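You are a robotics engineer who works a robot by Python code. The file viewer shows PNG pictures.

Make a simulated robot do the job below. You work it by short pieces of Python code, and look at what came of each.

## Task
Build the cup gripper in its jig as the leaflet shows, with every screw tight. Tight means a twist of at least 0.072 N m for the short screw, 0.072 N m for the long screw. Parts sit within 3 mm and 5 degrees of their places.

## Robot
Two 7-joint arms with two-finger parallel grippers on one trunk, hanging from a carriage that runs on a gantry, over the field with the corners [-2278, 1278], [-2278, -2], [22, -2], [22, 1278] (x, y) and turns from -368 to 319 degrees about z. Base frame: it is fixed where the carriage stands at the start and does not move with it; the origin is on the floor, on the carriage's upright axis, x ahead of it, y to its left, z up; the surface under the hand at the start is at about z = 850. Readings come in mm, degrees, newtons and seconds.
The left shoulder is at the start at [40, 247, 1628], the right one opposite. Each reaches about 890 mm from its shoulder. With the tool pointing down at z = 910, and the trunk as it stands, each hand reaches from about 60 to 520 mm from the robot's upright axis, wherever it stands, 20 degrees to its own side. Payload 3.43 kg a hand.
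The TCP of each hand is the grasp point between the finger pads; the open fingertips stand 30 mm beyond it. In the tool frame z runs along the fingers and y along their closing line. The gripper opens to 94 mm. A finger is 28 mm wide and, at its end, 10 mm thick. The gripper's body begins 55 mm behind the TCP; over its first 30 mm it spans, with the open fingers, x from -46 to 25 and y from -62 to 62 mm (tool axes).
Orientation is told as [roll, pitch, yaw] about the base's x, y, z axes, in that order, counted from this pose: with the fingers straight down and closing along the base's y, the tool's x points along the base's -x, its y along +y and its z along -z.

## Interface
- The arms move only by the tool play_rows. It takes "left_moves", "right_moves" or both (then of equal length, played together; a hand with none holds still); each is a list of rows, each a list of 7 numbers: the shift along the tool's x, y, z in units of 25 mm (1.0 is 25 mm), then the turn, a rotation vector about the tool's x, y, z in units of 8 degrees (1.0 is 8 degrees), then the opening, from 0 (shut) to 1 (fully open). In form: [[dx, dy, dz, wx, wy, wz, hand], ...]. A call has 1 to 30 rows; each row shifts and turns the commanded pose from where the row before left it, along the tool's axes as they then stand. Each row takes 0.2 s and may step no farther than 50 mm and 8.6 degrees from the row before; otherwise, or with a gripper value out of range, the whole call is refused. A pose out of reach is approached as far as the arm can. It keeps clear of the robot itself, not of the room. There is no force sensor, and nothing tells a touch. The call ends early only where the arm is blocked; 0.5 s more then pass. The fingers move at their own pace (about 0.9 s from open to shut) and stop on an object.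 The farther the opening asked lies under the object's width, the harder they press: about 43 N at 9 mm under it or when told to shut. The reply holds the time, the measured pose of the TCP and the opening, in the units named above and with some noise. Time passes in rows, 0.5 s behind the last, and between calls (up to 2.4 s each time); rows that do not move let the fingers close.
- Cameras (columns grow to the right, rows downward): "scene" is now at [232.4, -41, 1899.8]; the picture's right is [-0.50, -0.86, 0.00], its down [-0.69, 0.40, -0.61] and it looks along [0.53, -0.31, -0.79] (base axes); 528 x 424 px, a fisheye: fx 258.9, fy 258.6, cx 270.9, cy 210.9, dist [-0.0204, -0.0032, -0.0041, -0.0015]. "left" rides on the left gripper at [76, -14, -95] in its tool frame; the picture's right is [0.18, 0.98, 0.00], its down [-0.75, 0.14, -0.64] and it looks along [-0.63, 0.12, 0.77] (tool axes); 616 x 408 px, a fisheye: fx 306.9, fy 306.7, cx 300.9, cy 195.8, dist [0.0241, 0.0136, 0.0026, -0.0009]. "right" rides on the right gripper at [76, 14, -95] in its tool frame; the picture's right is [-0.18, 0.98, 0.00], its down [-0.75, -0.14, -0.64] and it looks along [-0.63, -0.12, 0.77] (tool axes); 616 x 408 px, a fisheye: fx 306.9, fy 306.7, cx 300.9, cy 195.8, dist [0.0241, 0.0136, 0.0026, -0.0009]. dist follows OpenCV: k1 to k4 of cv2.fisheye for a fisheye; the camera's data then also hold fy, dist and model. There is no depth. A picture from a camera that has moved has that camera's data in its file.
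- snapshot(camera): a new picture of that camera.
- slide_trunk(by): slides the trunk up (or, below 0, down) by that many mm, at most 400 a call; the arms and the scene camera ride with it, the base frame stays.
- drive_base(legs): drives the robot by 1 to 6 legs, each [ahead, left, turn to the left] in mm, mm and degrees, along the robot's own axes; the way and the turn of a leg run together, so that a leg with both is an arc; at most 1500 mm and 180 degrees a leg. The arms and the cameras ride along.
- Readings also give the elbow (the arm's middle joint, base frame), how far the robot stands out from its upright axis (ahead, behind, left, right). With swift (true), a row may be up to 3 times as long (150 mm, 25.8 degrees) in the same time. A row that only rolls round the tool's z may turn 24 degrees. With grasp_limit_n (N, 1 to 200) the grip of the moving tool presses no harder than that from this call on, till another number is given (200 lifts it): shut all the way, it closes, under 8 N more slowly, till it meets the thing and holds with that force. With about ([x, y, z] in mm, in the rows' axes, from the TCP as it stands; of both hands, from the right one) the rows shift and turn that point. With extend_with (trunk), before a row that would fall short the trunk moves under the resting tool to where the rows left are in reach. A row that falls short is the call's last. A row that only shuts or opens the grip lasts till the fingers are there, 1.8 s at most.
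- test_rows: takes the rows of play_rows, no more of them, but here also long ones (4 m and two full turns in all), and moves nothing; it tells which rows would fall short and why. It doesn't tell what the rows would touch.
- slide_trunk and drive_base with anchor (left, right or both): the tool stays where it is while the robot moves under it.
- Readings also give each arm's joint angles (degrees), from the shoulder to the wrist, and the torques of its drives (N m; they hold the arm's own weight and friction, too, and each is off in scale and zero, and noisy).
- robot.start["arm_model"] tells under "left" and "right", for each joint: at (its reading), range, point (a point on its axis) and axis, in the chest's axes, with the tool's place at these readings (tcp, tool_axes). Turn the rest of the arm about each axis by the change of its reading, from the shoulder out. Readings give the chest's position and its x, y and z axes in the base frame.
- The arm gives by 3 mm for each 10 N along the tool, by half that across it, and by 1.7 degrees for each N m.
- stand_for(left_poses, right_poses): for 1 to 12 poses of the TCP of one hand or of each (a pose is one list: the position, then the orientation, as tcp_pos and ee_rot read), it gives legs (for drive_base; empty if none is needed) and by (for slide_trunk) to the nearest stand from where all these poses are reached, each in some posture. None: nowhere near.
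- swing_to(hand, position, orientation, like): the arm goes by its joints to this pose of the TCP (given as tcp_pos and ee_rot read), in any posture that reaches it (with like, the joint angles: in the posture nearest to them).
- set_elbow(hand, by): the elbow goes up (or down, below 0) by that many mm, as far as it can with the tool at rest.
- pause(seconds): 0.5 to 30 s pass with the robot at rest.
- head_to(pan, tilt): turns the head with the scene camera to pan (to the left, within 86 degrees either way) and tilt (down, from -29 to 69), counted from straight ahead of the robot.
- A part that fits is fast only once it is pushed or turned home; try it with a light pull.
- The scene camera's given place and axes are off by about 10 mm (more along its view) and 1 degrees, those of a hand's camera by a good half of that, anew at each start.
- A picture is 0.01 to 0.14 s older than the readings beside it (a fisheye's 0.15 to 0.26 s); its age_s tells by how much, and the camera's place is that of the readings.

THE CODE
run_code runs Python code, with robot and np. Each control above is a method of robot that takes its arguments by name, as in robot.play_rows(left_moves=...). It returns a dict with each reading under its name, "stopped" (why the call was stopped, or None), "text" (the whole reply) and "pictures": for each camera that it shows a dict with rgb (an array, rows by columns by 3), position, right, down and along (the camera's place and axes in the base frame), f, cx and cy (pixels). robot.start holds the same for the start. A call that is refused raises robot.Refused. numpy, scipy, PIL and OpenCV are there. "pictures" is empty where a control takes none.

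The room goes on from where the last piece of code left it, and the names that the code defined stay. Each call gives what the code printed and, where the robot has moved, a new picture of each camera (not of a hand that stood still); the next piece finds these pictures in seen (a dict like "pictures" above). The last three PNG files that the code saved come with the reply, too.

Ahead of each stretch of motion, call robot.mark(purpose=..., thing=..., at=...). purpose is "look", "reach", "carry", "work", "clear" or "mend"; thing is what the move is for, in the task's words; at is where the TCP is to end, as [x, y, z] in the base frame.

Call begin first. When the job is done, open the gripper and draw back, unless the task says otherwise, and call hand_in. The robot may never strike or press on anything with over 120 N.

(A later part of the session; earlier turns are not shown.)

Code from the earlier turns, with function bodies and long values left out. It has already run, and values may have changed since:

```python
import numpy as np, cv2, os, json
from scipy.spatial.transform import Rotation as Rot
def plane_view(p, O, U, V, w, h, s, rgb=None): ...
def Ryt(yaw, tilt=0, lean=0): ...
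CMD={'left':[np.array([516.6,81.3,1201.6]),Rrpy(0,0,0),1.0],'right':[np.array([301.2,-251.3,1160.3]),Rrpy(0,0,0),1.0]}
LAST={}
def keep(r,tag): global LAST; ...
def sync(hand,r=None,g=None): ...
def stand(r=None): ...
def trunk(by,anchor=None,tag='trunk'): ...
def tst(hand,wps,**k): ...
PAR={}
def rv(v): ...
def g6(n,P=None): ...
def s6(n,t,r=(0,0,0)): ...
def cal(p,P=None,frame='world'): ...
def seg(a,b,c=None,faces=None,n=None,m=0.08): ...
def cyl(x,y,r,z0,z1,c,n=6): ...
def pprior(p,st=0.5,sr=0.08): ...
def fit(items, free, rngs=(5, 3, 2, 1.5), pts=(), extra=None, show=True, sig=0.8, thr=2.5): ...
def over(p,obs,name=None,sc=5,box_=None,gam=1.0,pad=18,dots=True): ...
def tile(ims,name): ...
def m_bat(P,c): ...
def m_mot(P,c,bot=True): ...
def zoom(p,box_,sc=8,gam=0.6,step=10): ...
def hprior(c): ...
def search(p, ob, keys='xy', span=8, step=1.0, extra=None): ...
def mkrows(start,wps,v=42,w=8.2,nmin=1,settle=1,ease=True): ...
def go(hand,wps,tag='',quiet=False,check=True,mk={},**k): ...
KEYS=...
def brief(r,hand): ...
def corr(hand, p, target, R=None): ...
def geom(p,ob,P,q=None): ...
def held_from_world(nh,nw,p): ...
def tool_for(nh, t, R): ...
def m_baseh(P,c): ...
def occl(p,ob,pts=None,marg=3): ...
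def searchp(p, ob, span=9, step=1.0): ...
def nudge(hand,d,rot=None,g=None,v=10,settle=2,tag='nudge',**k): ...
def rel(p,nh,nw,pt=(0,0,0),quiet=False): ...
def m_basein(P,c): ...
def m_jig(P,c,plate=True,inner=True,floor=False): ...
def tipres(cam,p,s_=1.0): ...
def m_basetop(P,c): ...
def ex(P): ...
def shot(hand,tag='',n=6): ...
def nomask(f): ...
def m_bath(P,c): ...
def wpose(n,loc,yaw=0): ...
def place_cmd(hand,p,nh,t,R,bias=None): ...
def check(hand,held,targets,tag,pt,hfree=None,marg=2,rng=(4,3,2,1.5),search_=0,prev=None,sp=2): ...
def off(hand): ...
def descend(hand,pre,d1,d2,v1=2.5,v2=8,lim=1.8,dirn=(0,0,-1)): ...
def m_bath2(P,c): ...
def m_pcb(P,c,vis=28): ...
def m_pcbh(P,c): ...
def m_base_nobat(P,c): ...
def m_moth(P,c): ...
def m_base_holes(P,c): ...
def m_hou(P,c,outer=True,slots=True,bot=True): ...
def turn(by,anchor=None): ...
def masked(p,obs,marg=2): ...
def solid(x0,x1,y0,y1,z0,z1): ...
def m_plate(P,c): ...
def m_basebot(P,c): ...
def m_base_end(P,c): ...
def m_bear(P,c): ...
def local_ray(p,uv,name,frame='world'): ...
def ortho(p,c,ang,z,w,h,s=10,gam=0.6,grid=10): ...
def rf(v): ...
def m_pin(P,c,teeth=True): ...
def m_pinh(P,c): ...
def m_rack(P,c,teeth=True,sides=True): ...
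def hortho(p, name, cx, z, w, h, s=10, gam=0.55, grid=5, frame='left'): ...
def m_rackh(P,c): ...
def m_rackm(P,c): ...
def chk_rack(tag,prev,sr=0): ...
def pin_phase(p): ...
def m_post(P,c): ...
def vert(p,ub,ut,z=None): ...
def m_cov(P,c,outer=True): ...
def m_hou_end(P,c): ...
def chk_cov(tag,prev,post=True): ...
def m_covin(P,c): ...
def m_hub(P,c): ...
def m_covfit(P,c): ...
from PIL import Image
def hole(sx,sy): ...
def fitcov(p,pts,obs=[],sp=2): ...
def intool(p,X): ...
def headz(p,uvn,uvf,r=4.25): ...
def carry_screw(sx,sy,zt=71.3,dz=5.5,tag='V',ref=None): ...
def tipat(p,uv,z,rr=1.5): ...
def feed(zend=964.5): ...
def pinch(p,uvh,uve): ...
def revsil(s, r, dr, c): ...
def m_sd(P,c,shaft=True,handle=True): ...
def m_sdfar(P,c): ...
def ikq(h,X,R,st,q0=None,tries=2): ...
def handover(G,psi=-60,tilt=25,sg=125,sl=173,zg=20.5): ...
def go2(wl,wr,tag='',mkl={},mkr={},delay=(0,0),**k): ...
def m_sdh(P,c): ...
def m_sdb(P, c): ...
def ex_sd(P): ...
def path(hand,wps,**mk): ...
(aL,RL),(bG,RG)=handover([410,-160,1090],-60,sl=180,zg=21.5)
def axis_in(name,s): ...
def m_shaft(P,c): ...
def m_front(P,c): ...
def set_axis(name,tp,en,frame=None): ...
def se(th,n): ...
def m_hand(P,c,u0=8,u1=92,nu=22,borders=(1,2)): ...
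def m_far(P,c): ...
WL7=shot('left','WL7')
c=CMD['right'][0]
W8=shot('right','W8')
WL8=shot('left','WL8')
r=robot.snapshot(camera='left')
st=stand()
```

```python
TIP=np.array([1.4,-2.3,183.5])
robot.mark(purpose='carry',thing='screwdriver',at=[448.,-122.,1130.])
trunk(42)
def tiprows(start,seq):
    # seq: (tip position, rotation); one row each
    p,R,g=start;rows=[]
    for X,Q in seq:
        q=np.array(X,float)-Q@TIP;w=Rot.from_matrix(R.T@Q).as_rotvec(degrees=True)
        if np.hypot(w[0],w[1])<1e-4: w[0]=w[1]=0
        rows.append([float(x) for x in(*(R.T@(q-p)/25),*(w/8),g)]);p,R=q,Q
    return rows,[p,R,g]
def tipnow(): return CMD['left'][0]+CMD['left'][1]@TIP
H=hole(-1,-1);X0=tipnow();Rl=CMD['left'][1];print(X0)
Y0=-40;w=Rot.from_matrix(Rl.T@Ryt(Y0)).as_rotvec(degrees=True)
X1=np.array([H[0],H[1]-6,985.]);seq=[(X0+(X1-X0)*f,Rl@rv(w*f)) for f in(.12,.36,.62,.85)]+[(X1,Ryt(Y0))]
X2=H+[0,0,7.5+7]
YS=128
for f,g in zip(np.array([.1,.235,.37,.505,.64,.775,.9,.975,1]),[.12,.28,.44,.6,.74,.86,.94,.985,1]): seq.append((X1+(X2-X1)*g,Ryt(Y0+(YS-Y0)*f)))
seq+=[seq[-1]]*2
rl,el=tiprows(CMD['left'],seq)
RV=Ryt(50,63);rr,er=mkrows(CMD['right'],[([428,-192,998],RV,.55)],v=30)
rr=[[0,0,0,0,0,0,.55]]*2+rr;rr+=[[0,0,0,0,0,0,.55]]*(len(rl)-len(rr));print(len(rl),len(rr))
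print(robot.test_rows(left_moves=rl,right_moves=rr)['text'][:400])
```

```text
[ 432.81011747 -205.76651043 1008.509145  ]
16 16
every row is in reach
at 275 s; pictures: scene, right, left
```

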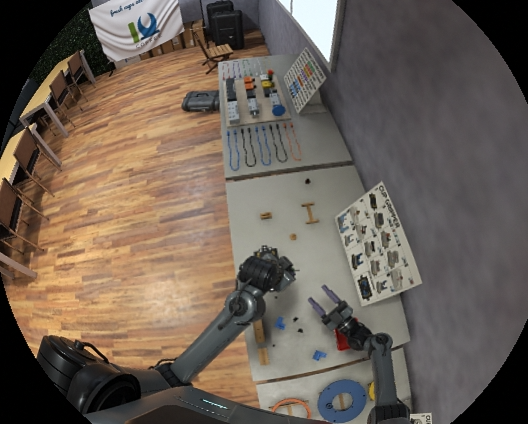

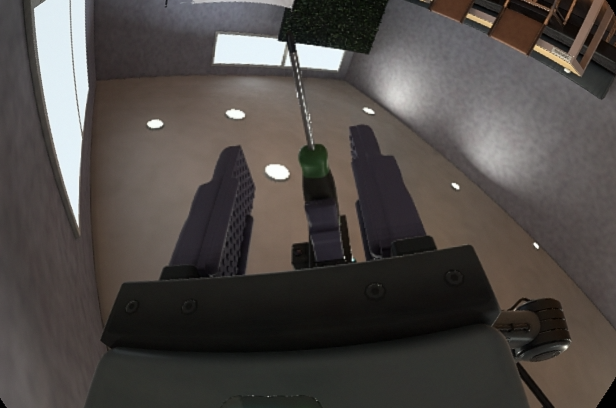

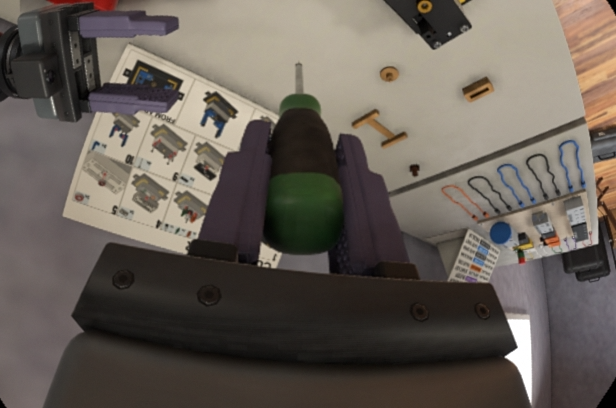

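```python
def play(rl=None,el=None,rr=None,er=None,tag='',**k):
    kw={}
    if rl: kw['left_moves']=rl
    if rr: kw['right_moves']=[[float(x) for x in r] for r in rr]
    r=robot.play_rows(**kw,**k);keep(r,tag);odd=[x for x in r if x not in KEYS]
    if r['stopped'] or odd:
        print('NOTE',r['stopped'],{x:r[x] for x in odd})
        if r['stopped'] or any('short' in x for x in odd):
            if rl: sync('left',g=el[2])
            if rr: sync('right',g=er[2])
            raise RuntimeError('ended early')
    if rl: CMD['left']=el;brief(r,'left');print('   tau',r['left_joint torques'])
    if rr: CMD['right']=er;brief(r,'right')
    return r
play(rl,el,rr,er,'drv0');YAW=YS
X1L=shot('left','X1L');X1R=shot('right','X1R')
Image.fromarray(zoom(X1L,(260,30,340,100),12,0.7,10)).save('a.png')
Image.fromarray(zoom(X1R,(220,20,420,140),7,0.6,10)).save('b.png')
```

```text
Traceback (most recent call last):
  File "code174", line 16, in <module>
    play(rl,el,rr,er,'drv0');YAW=YS
    ~~~~^^^^^^^^^^^^^^^^^^^^
  File "code174", line 6, in play
    r=robot.play_rows(**kw,**k);keep(r,tag);odd=[x for x in r if x not in KEYS]
Refused: row 6 steps farther than a row can; nothing moved
at 275 s; pictures: scene
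```

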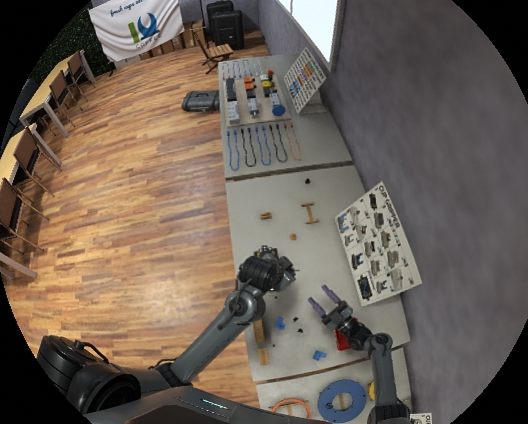

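```python
play(rl,el,rr,er,'drv0',swift=True);YAW=YS
X1L=shot('left','X1L');X1R=shot('right','X1R')
Image.fromarray(zoom(X1L,(260,30,340,100),12,0.7,10)).save('a.png')
Image.fromarray(zoom(X1R,(220,20,420,140),7,0.6,10)).save('b.png')
```

```text
left t 278.8 pos [446.3, -123.2, 1130.3] rot [-0.1, 0.2, 127.7] gap 29.9 | off [ 0.4 -1.1  0.5] [-0.1 -0.2 -0.3] q [13, 1, -40, 87, 53, -101, 139] chest 1628.0
   tau [13.07, -5.27, 0.14, 8.93, 0.03, 0.09, -0.1]
right t 278.8 pos [427.5, -191.4, 998.6] rot [0.5, -62.9, 49.5] gap 51.4 | off [-0.5  0.6  0.6] [ 0.1  0.2 -0.1] q [21, 4, -21, 33, -55, 4, -26] chest 1628.0
at 279 s; pictures: scene, right, left, a.png, b.png
```

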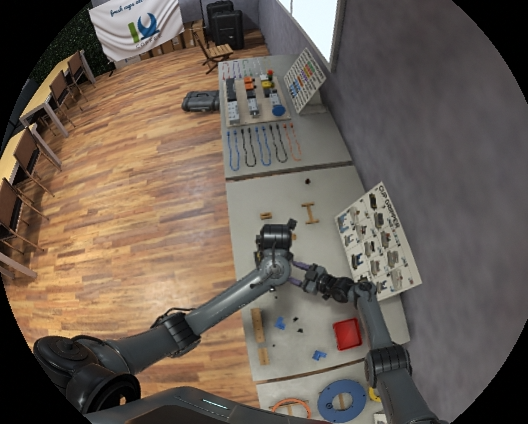

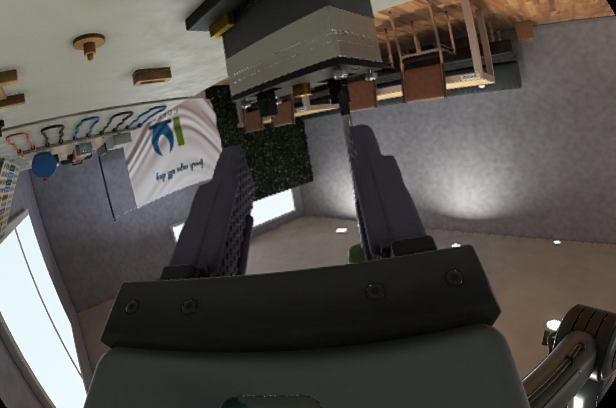

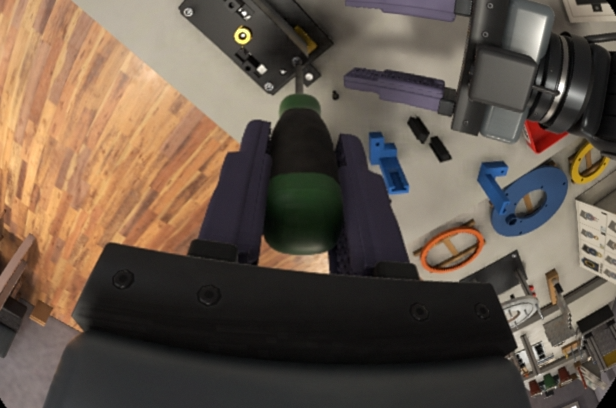

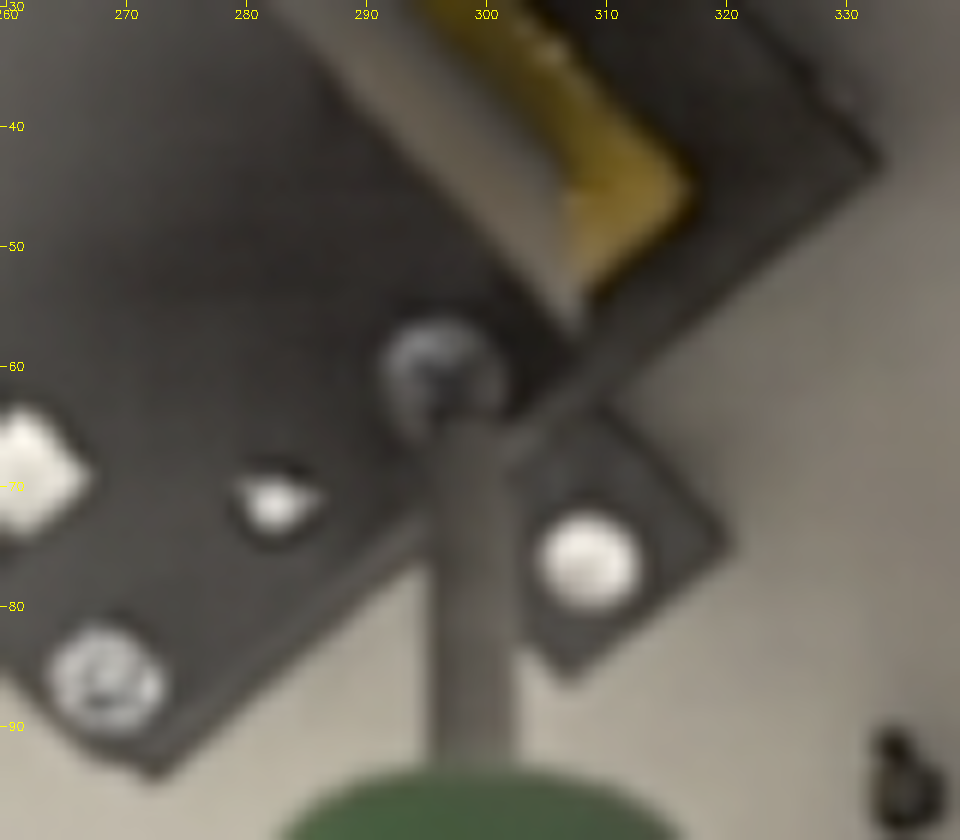

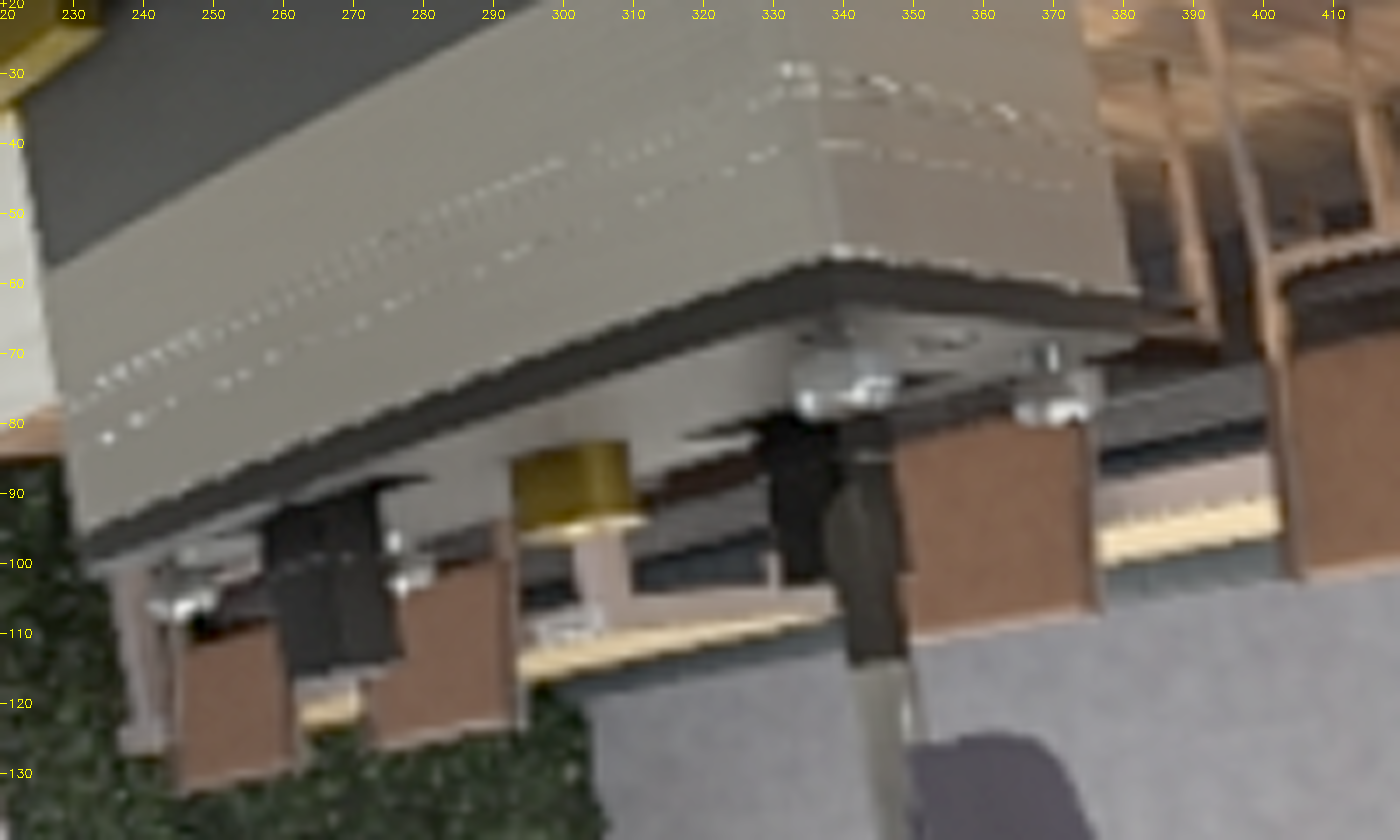

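```python
def m_side(P,c):
    E=[seg((-57,-27,z),(57,-27,z),n=20) for z in(0,-4.3,-37.3)]+[seg((-60,-24,z),(-60,24,z),n=10) for z in(0,-4.3)]
    return E
OSIDE=('cov',m_side,'world')
def m_hubs(P,c): return cyl(0,0,P['N.r'],P['N.H']-9,P['N.H'],c,5)
print({k:round(v,2) for k,v in PAR.items() if k[:2] in('N.','K.','C.','H.')},g6('pin'),g6('rackA'),g6('rackB'))
OHC=('pin',m_hubs,'hou')
def side(p,X,w=30,h=30,s=20,gam=0.6,grid=5,z0=931.8):
    # upright view of the vertical plane through X that faces the camera
    q=cal(p);X=np.array(X,float);d=X-q['position'];d[2]=0;d/=np.linalg.norm(d);u=np.array([d[1],-d[0],0]);o=X-u*w/2;o[2]=z0+h-6
    im=plane_view(q,o,u,[0,0,-1],w,h,s);im=(255*(im/255.)**gam).astype(np.uint8)
    for z in np.arange(-5,h-6,grid):
        k=int(round((h-6-z)*s));cv2.line(im,(0,k),(14,k),(255,255,0),1);cv2.putText(im,'%g'%z,(16,k+4),0,0.4,(255,255,0),1)
    for x in np.arange(-(w//2//grid)*grid,w/2,grid):
        k=int(round((x+w/2)*s));cv2.line(im,(k,0),(k,14),(255,255,0),1);cv2.putText(im,'%g'%x,(k-6,26),0,0.4,(255,255,0),1)
    return im
hp=[((340.2,73.6),(-52,-18,5.3)),((370.6,75.6),(-52,18,5.3)),((245.6,104.2),(52,-18,5.3))]
fit([(X1R,[OSIDE,OHC])],pprior(X1R,3,0.5),rngs=(5,3,2,1.5),pts=[(X1R,np.array(uv),'cov',l) for uv,l in hp])
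over(X1R,[OSIDE,OHC],'a.png',sc=7,gam=.6,box_=(215,0,395,130))
tile([side(X1R,hole(sx,sy),24,34,15) for sx,sy in((-1,1),(-1,-1),(1,1),(1,-1))],'b.png')
```

```text
{'H.H': 33, 'H.sx': 42.99, 'H.y0': 9.92, 'H.y1': 20.8, 'H.r': 14.45, 'H.hr': 2.69, 'H.d': 9, 'H.br': 8.5, 'N.r': 7.02, 'N.H': 23.68, 'N.h': 9.71, 'N.t': np.float64(13.13), 'N.b': 3.52, 'K.px': 5.85, 'K.w': 4.7, 'K.ph': 24.27, 'K.H': 32.8, 'K.x0': -57.23, 'K.x1': 10.8, 'K.hr': 2.25, 'K.t': -8.5, 'K.hy': 0.0, 'K.yr': 0.8, 'C.T': 4.63, 'C.x0': 7.53, 'C.x1': 40.61, 'C.y0': 9.61, 'C.y1': 21.45, 'C.r': 7.47, 'C.hr': 2.47, 'C.dr': 3.07} (array([ 0.08583361,  0.08449339, -9.34199446]), array([ 0.        ,  0.        , 10.93776024])) (array([ 25.20883827, -16.01732552,  25.62331446]), array([0., 0., 0.])) (array([-24.12622954,  15.04849277,  25.6       ]), array([0., 0., 0.]))
p130:cov n30 0.54; p130:pin n9 0.57; p130:cov n2 5.21; p130:cov n2 4.15; p130:cov n2 5.10;
  p130 -1.97 -3.43 -0.11 -0.57 -0.14 -0.41
at 279 s; pictures: a.png, b.png
```

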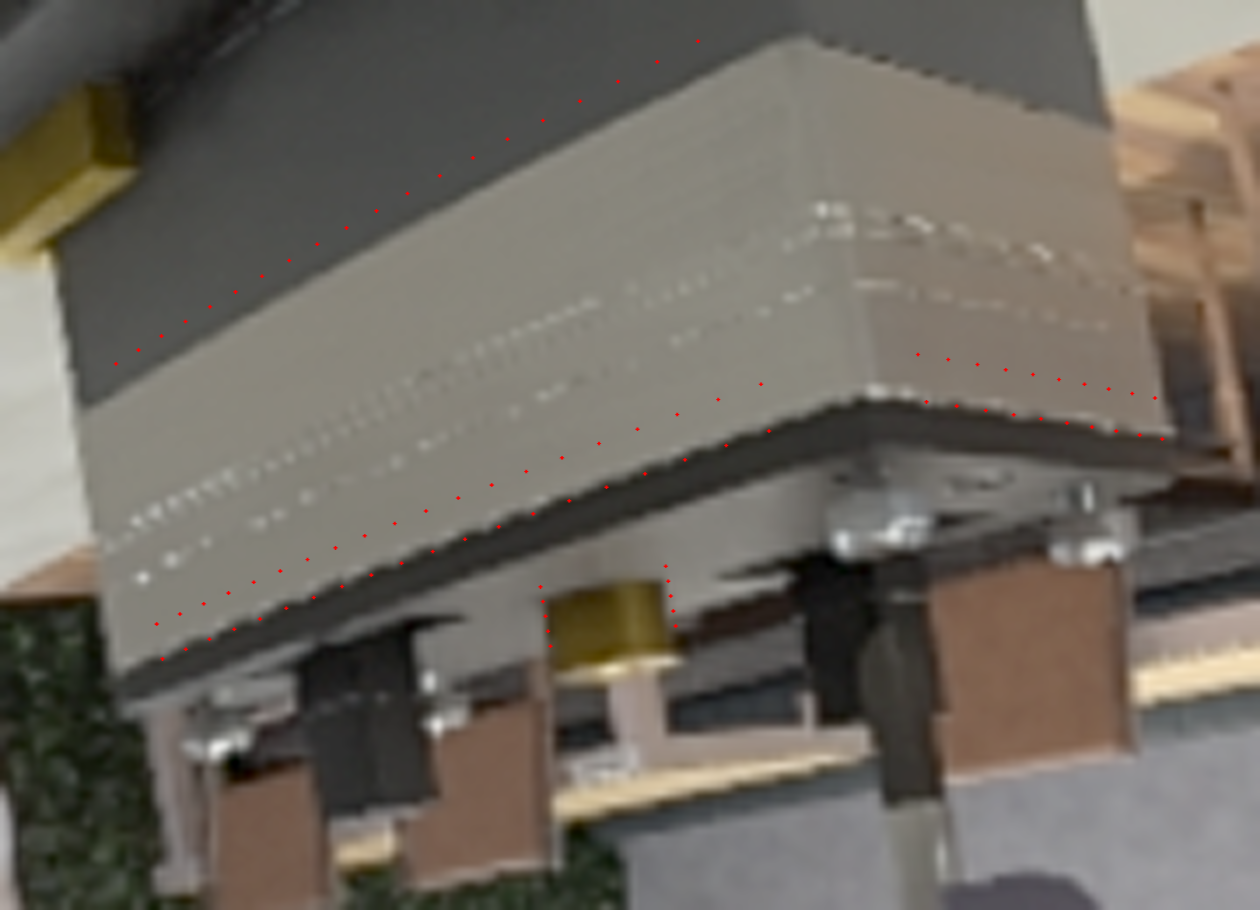

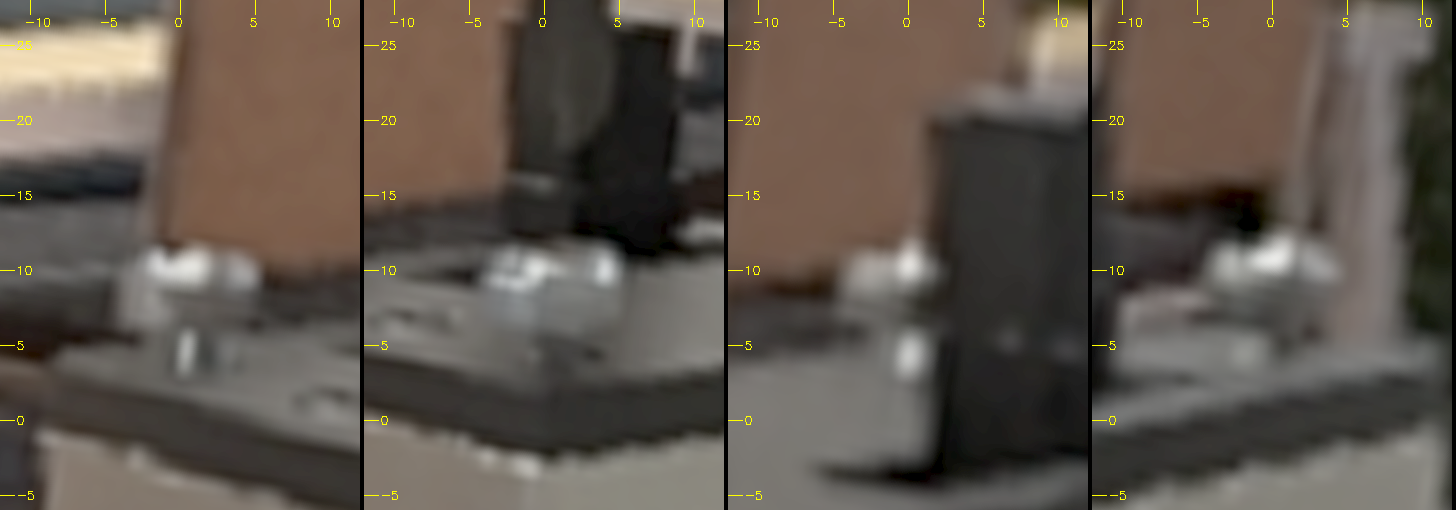

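```python
s6(X1R['id'],(0,0,0))
P_=[(X1R,np.array(uv),'cov',l) for uv,l in hp]
fit([],pprior(X1R,3,0.5),rngs=(5,5),pts=P_)
fit([(X1R,[OSIDE,OHC])],pprior(X1R,3,0.5),rngs=(2.5,2,1.5),pts=P_)
over(X1R,[OSIDE,OHC],'a.png',sc=6,gam=.6,box_=(215,0,395,130))
tile([side(X1R,hole(sx,sy),24,40,15) for sx,sy in((-1,1),(-1,-1),(1,1),(1,-1))],'b.png')
fit([],pprior(X1L,2,0.15)|{X1L['id']+'.z':(0,.5)},rngs=(3,3),pts=[(X1L,np.array(uv),'cov',l) for uv,l in [((296.5,61.4),(-52,-18,5.5)),((268.3,86.2),(-52,18,5.5)),((282.4,71.3),(-52,0,0))]])
print('head in tool',intool(X1L,hole(-1,-1)+[0,0,7.5]))
```

```text
p130:cov n2 0.14; p130:cov n2 0.09; p130:cov n2 0.23;
  p130 -2.64 -4.41 -3.46 -0.20 0.17 -0.43
p130:cov n80 0.19; p130:pin n10 0.38; p130:cov n2 0.72; p130:cov n2 0.46; p130:cov n2 0.51;
  p130 -2.86 -4.76 -4.35 0.09 -0.02 -0.36
p129:cov n2 0.50; p129:cov n2 0.85; p129:cov n2 0.69;
  p129 -0.46 -1.20 -0.09 -0.03 0.01 0.01
head in tool [  0.22493885  -4.23102903 190.72025035]
at 279 s; pictures: a.png, b.png
```

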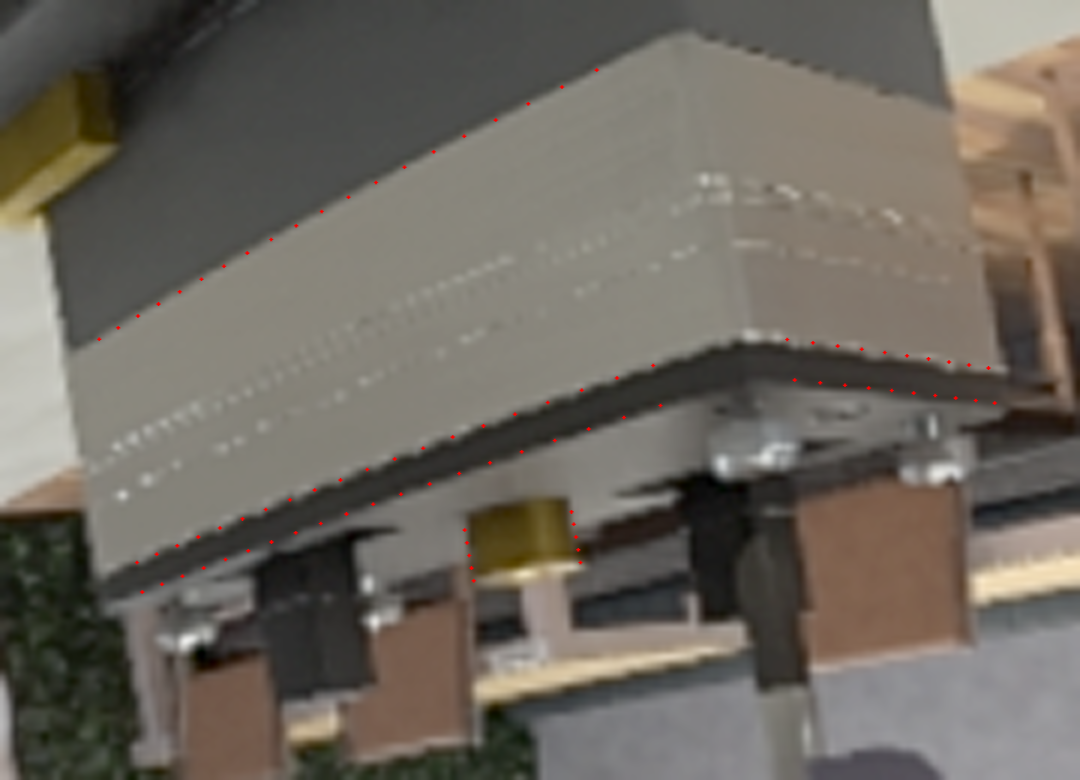

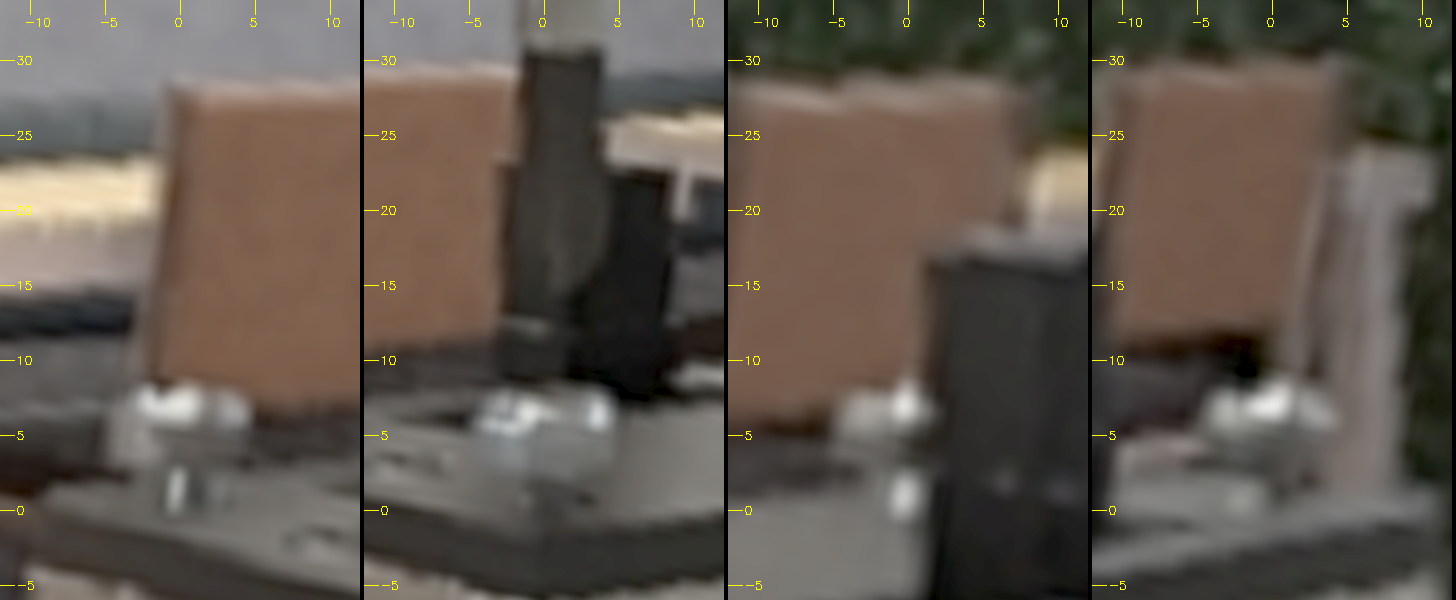

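```python
XR0=g6(X1R['id'])
def rshot(tag=''):
    p=shot('right',tag);p['T']=X1R['T'];s6(p['id'],*g6(X1R['id']));return p
TIP=np.array([1.7,-2.3,185.5])
CEN=tipnow()+Ryt(YAW)@np.array([-1.5,-1.9,0]);ZOFF=CEN[2]-12.7;print(CEN,ZOFF)
robot.mark(purpose='work',thing='long screw',at=[448.5,-121.8,1121.])
def tipz(z,cen=None): c=(CEN if cen is None else cen).copy();c[2]=ZOFF+z;return c
rl,el=tiprows(CMD['left'],[(tipz(z),Ryt(YAW)) for z in(11.5,9,6.5,4.5,3.5)])
play(rl,el)
A1=rshot();A1L=shot('left')
tile([side(X1R,hole(-1,-1),24,40,15),side(A1,hole(-1,-1),24,40,15),zoom(A1L,(278,45,318,85),15,0.6)],'a.png')
```

```text
[ 449.33361008 -119.65721842  944.28154449] 931.5815444892369
left t 280.3 pos [447.8, -119.6, 1119.8] rot [-0.1, 0.0, 127.6] gap 29.9 | off [ 1.3  0.1 -0.8] [ 0.1 -0.1 -0.4] q [12, 0, -38, 86, 52, -99, 138] chest 1628.0
   tau [12.49, -5.83, 0.12, 8.57, 0.11, 0.23, -0.07]
at 280 s; pictures: scene, left, a.png
```

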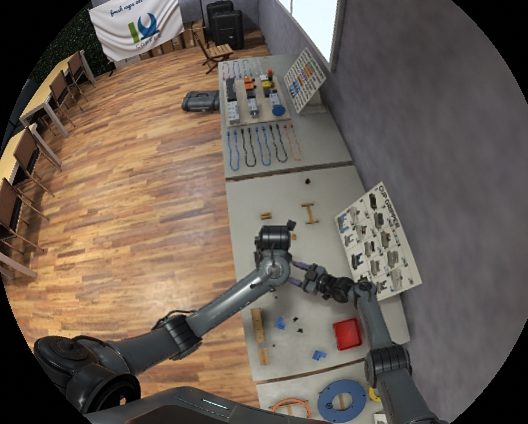

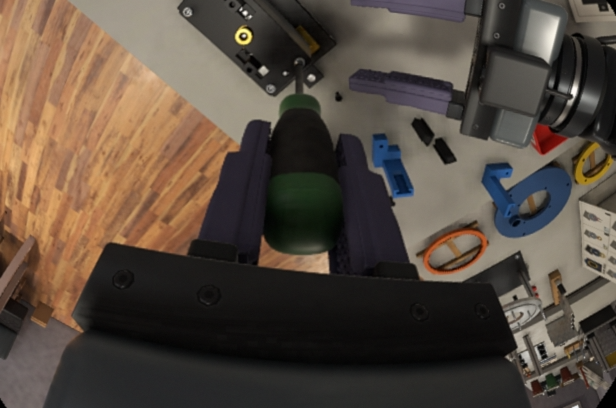

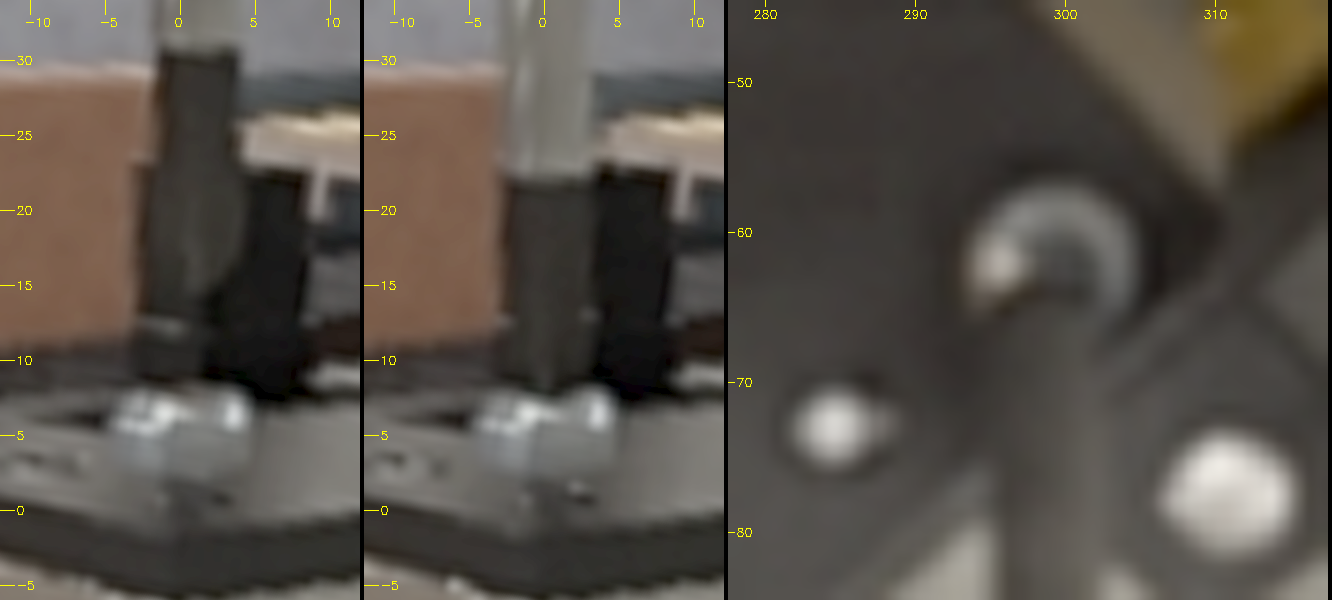

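```python
def rollrows(deg,step=22.5):
    n=int(np.ceil(abs(deg)/step-1e-9));return [[0.,0.,0.,0.,0.,deg/n/8,0.]]*n
def zrows(dz,step=4):
    n=max(1,int(np.ceil(abs(dz)/step-1e-9)));return [[0.,0.,-dz/n/25,0.,0.,0.,0.]]*n
def drive(rows,tag='drive'):
    global YAW
    p,R,g=CMD['left'];P=p+R@TIP;yaw=YAW
    for r in rows: P=P+R@np.array(r[:3])*25;R=R@rv(np.array(r[3:6])*8);yaw-=r[5]*8
    r=play([[float(x) for x in r] for r in rows],[P-R@TIP,R,g],tag=tag,about=[float(x) for x in TIP]);YAW=yaw
    print('   yaw',round(YAW,1),'tip cmd z',round(P[2]-ZOFF,1));return r
drive(zrows(-2.5)+rollrows(135,17))
A2=rshot();A2L=shot('left')
tile([side(A1,hole(-1,-1),24,40,15),side(A2,hole(-1,-1),24,40,15),zoom(A2L,(278,45,318,85),15,0.6)],'a.png')
```

```text
left t 282.5 pos [452.7, -117.3, 1118.1] rot [-0.1, 0.1, -7.4] gap 29.9 | off [1.4 0.3 0. ] [-0.1  0.1 -0.4] q [6, -3, -21, 90, -6, -97, 45] chest 1628.0
   tau [11.75, -4.75, -2.18, 8.93, 0.14, -0.09, 0.01]
   yaw -7.0 tip cmd z 1.0
at 282 s; pictures: scene, left, a.png
```

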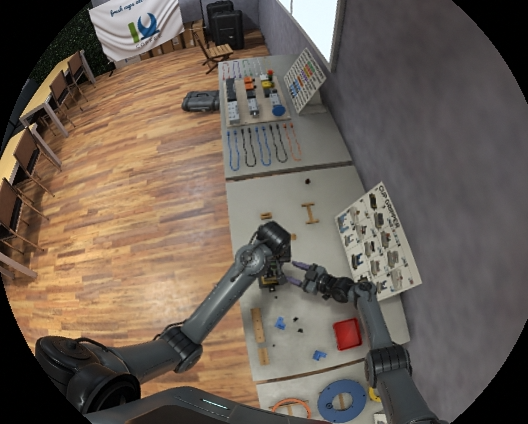

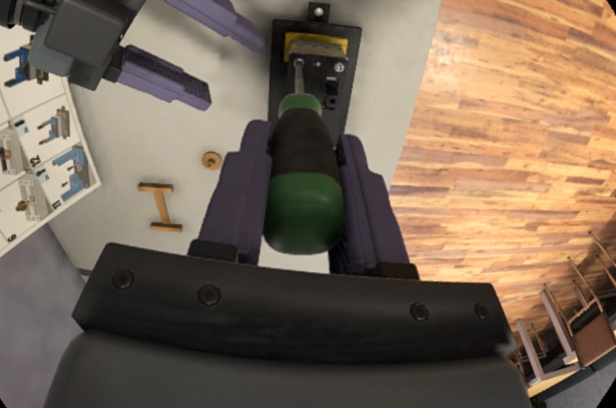

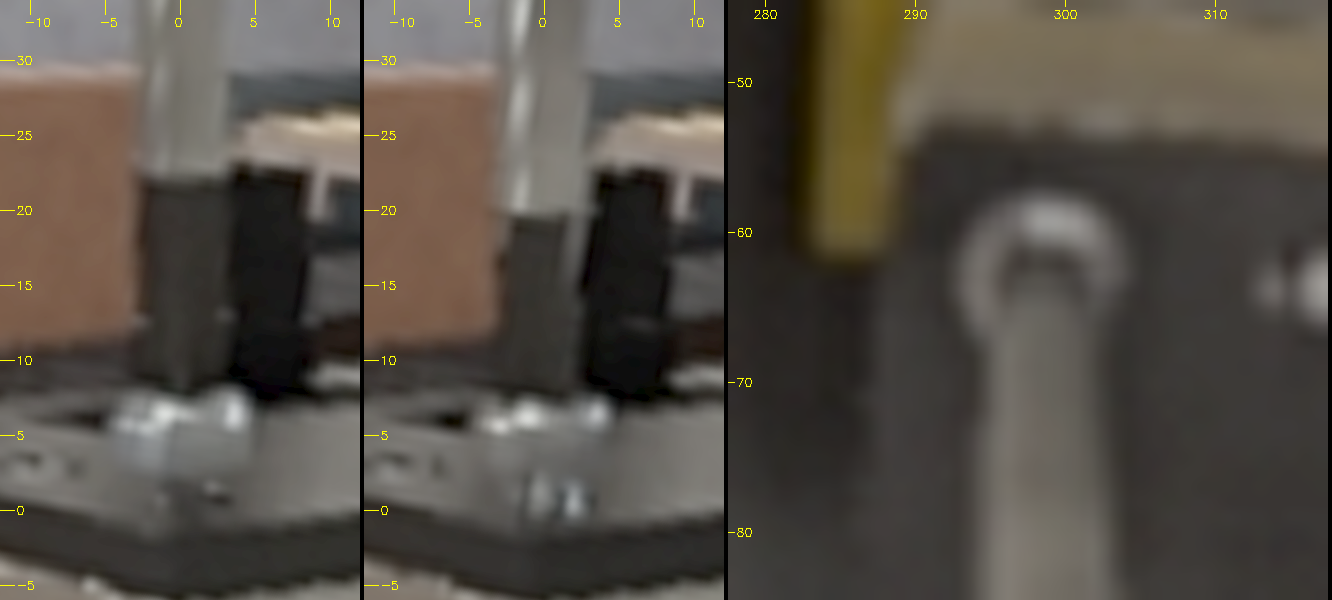

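```python
drive(zrows(-2.5)+rollrows(173,20))
A3=rshot();A3L=shot('left')
tile([side(A1,hole(-1,-1),20,30,20),side(A2,hole(-1,-1),20,30,20),side(A3,hole(-1,-1),20,30,20),zoom(A3L,(283,45,313,85),15,0.6)],'a.png')
```

```text
left t 284.9 pos [448.1, -122.0, 1118.2] rot [0.0, 0.0, 179.8] gap 29.9 | off [ 0.5 -0.   2.6] [ 0.   0.  -0.2] q [12, -10, -5, 81, -68, -100, -80] chest 1628.4
   tau [10.99, -4.23, -2.1, 7.06, 0.25, 0.08, -0.13]
   yaw -180.0 tip cmd z -1.5
at 285 s; pictures: scene, left, a.png
```

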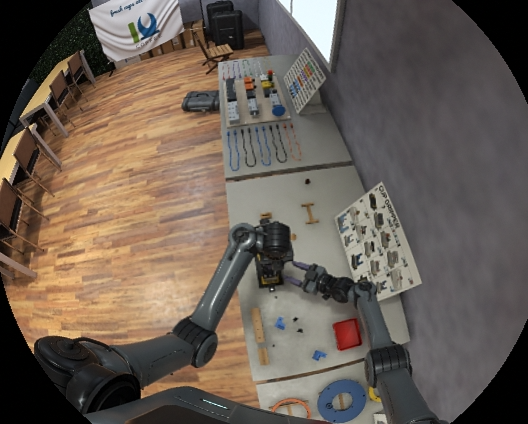

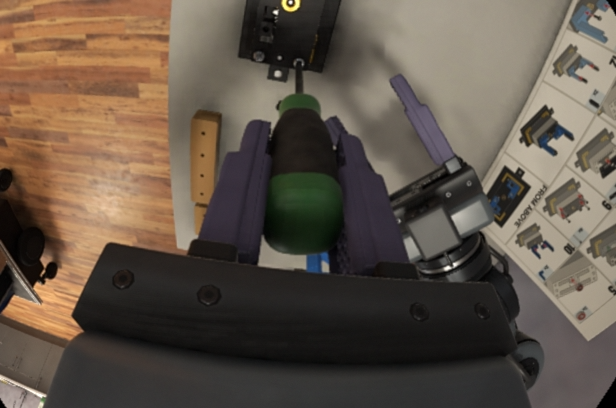

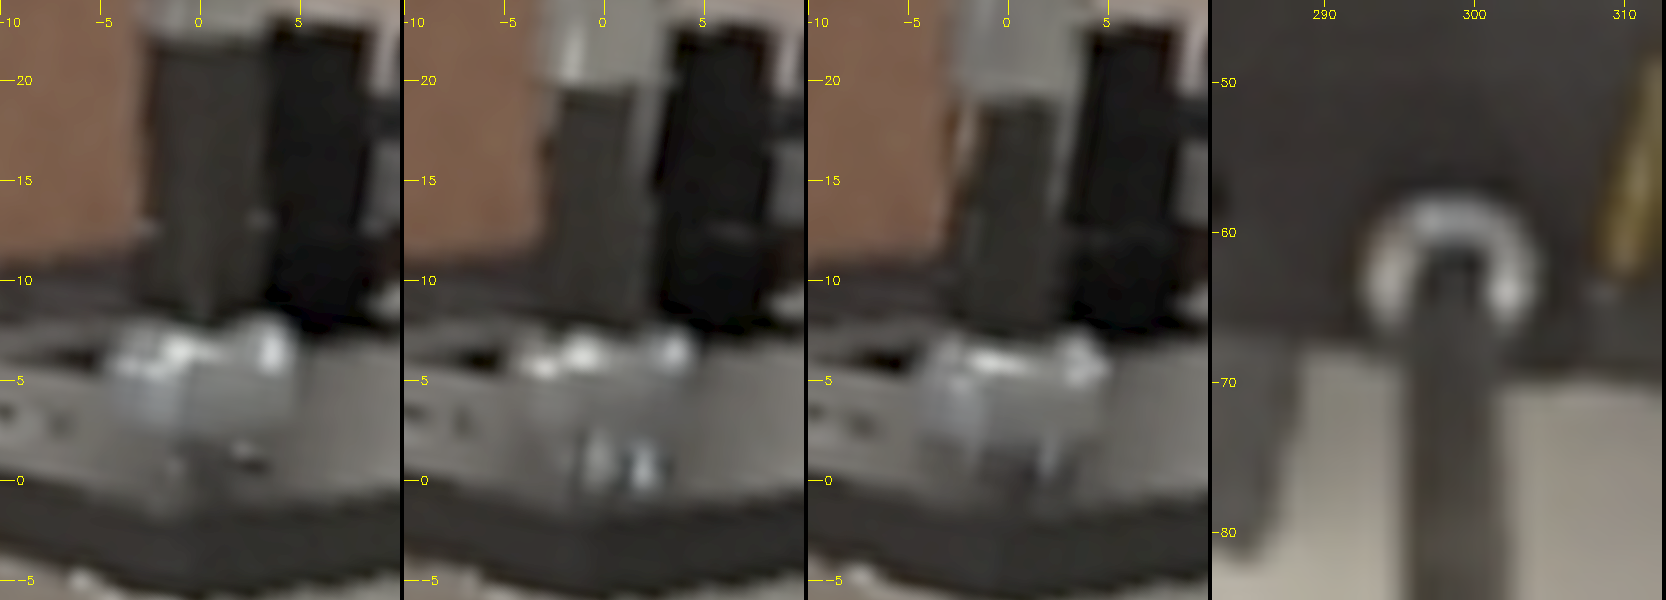

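```python
def tdrive(rows):
    t=robot.test_rows(left_moves=[[float(x) for x in r] for r in rows],about=[float(x) for x in TIP])['text'];return t[:300]
rows=rollrows(50,24)+zrows(9,4.5)+rollrows(-365,23.9)+zrows(-6,6)+zrows(-3.3,3.3)
print(len(rows),tdrive(rows))
drive(rows)
A4=rshot();A4L=shot('left')
tile([side(A3,hole(-1,-1),20,30,20),side(A4,hole(-1,-1),20,30,20),zoom(A4L,(283,45,313,85),15,0.6)],'a.png')
```

```text
23 every row is in reach
left t 290.5 pos [448.4, -120.8, 1118.3] rot [0.2, -0.1, 134.6] gap 29.9 | off [ 1.9 -0.7  3. ] [-0.1  0.2 -0.4] q [15, -1, -41, 81, 68, -100, 132] chest 1628.5
   tau [11.52, -4.81, 0.2, 6.45, 0.07, 0.3, -0.11]
   yaw 135.0 tip cmd z -1.8
at 291 s; pictures: scene, left, a.png
```

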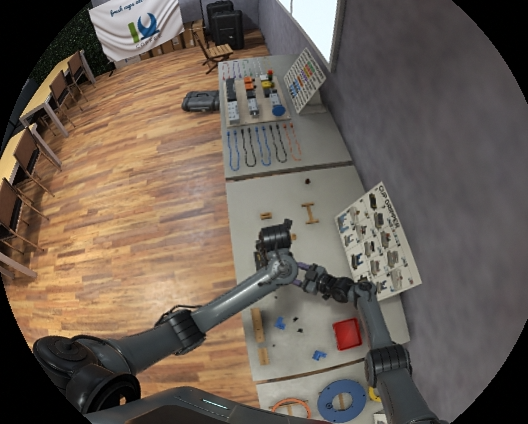

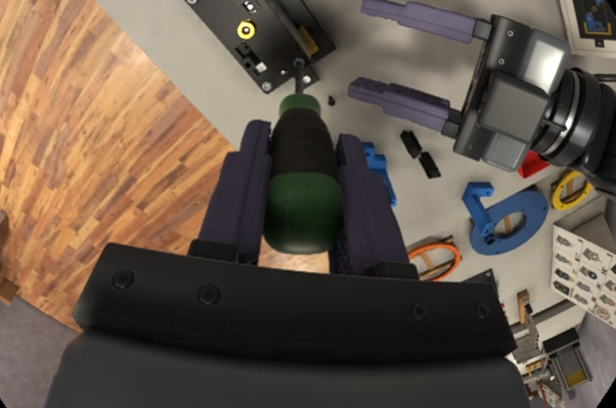

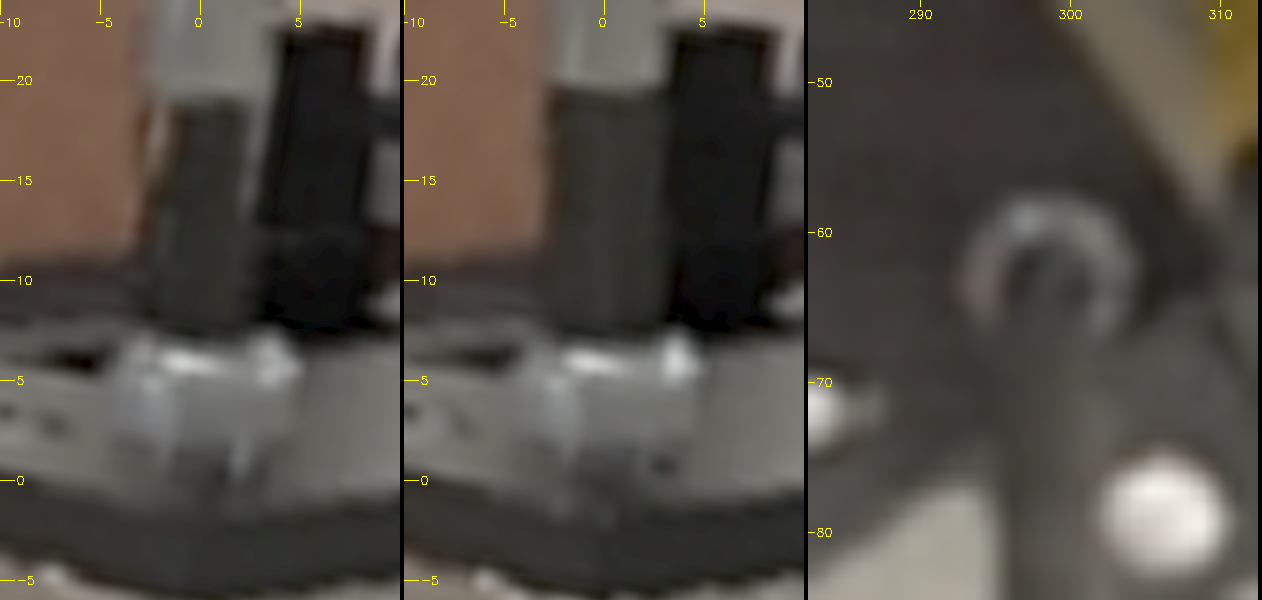

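```python
drive(rollrows(365,23))
A5=rshot();A5L=shot('left')
tile([side(A3,hole(-1,-1),20,30,20),side(A4,hole(-1,-1),20,30,20),side(A5,hole(-1,-1),20,30,20),zoom(A5L,(283,45,313,85),15,0.6)],'a.png')
```

```text
left t 294.2 pos [447.2, -120.2, 1119.0] rot [0.1, 0.2, 130.0] gap 29.9 | off [ 0.7 -0.4  3.7] [-0.2 -0.1 -0. ] q [11, -10, -4, 82, -69, -100, -130] chest 1627.5
   tau [12.44, -4.77, -2.42, 7.24, 0.18, -0.17, -0.11]
   yaw -230.0 tip cmd z -1.8
at 294 s; pictures: scene, left, a.png
```

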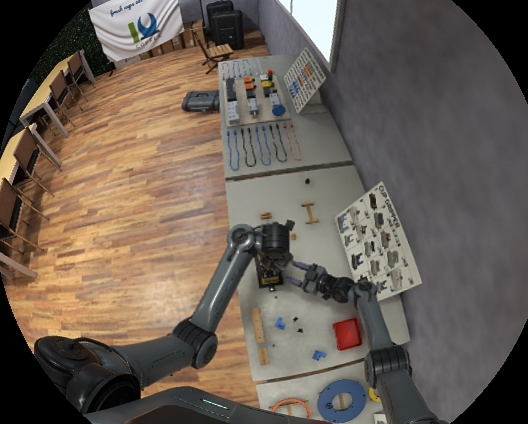

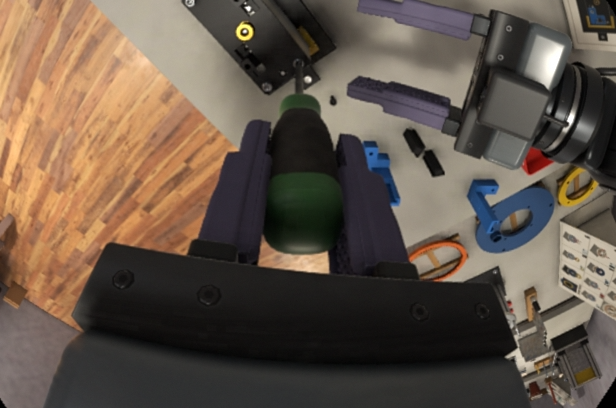

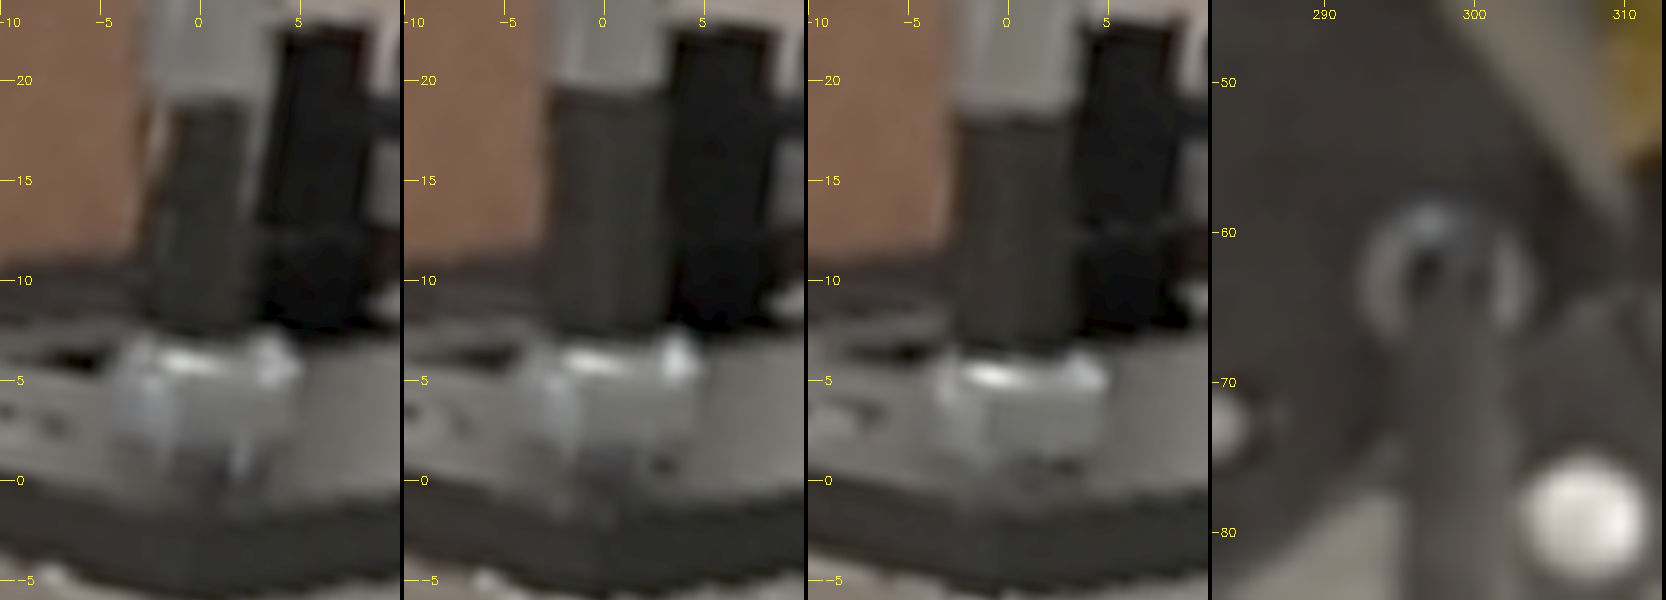

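```python
tile([zoom(p,(255,50,350,262),4,0.7,20) for p in(WL8,A1L,A4L,A5L)],'a.png')
def edge_row(p,col,r0,r1):
    g=p['rgb'][r0:r1,col-4:col+5].astype(float);v=(g[...,1]/(g.sum(2)+10)).mean(1);d=np.abs(np.gradient(v));k=d.argmax();w=d[max(k-2,0):k+3];return r0+(np.arange(max(k-2,0),max(k-2,0)+len(w))*w).sum()/w.sum()
for p in(WL8,X1L,A1L,A2L,A3L,A4L,A5L): print(round(edge_row(p,302,160,185),2),round(edge_row(p,300,102,116),2))
```

```text
171.36 107.99
171.37 108.0
171.3 107.99
171.37 107.99
171.39 107.94
171.27 107.97
171.16 107.93
at 294 s; pictures: a.png
```

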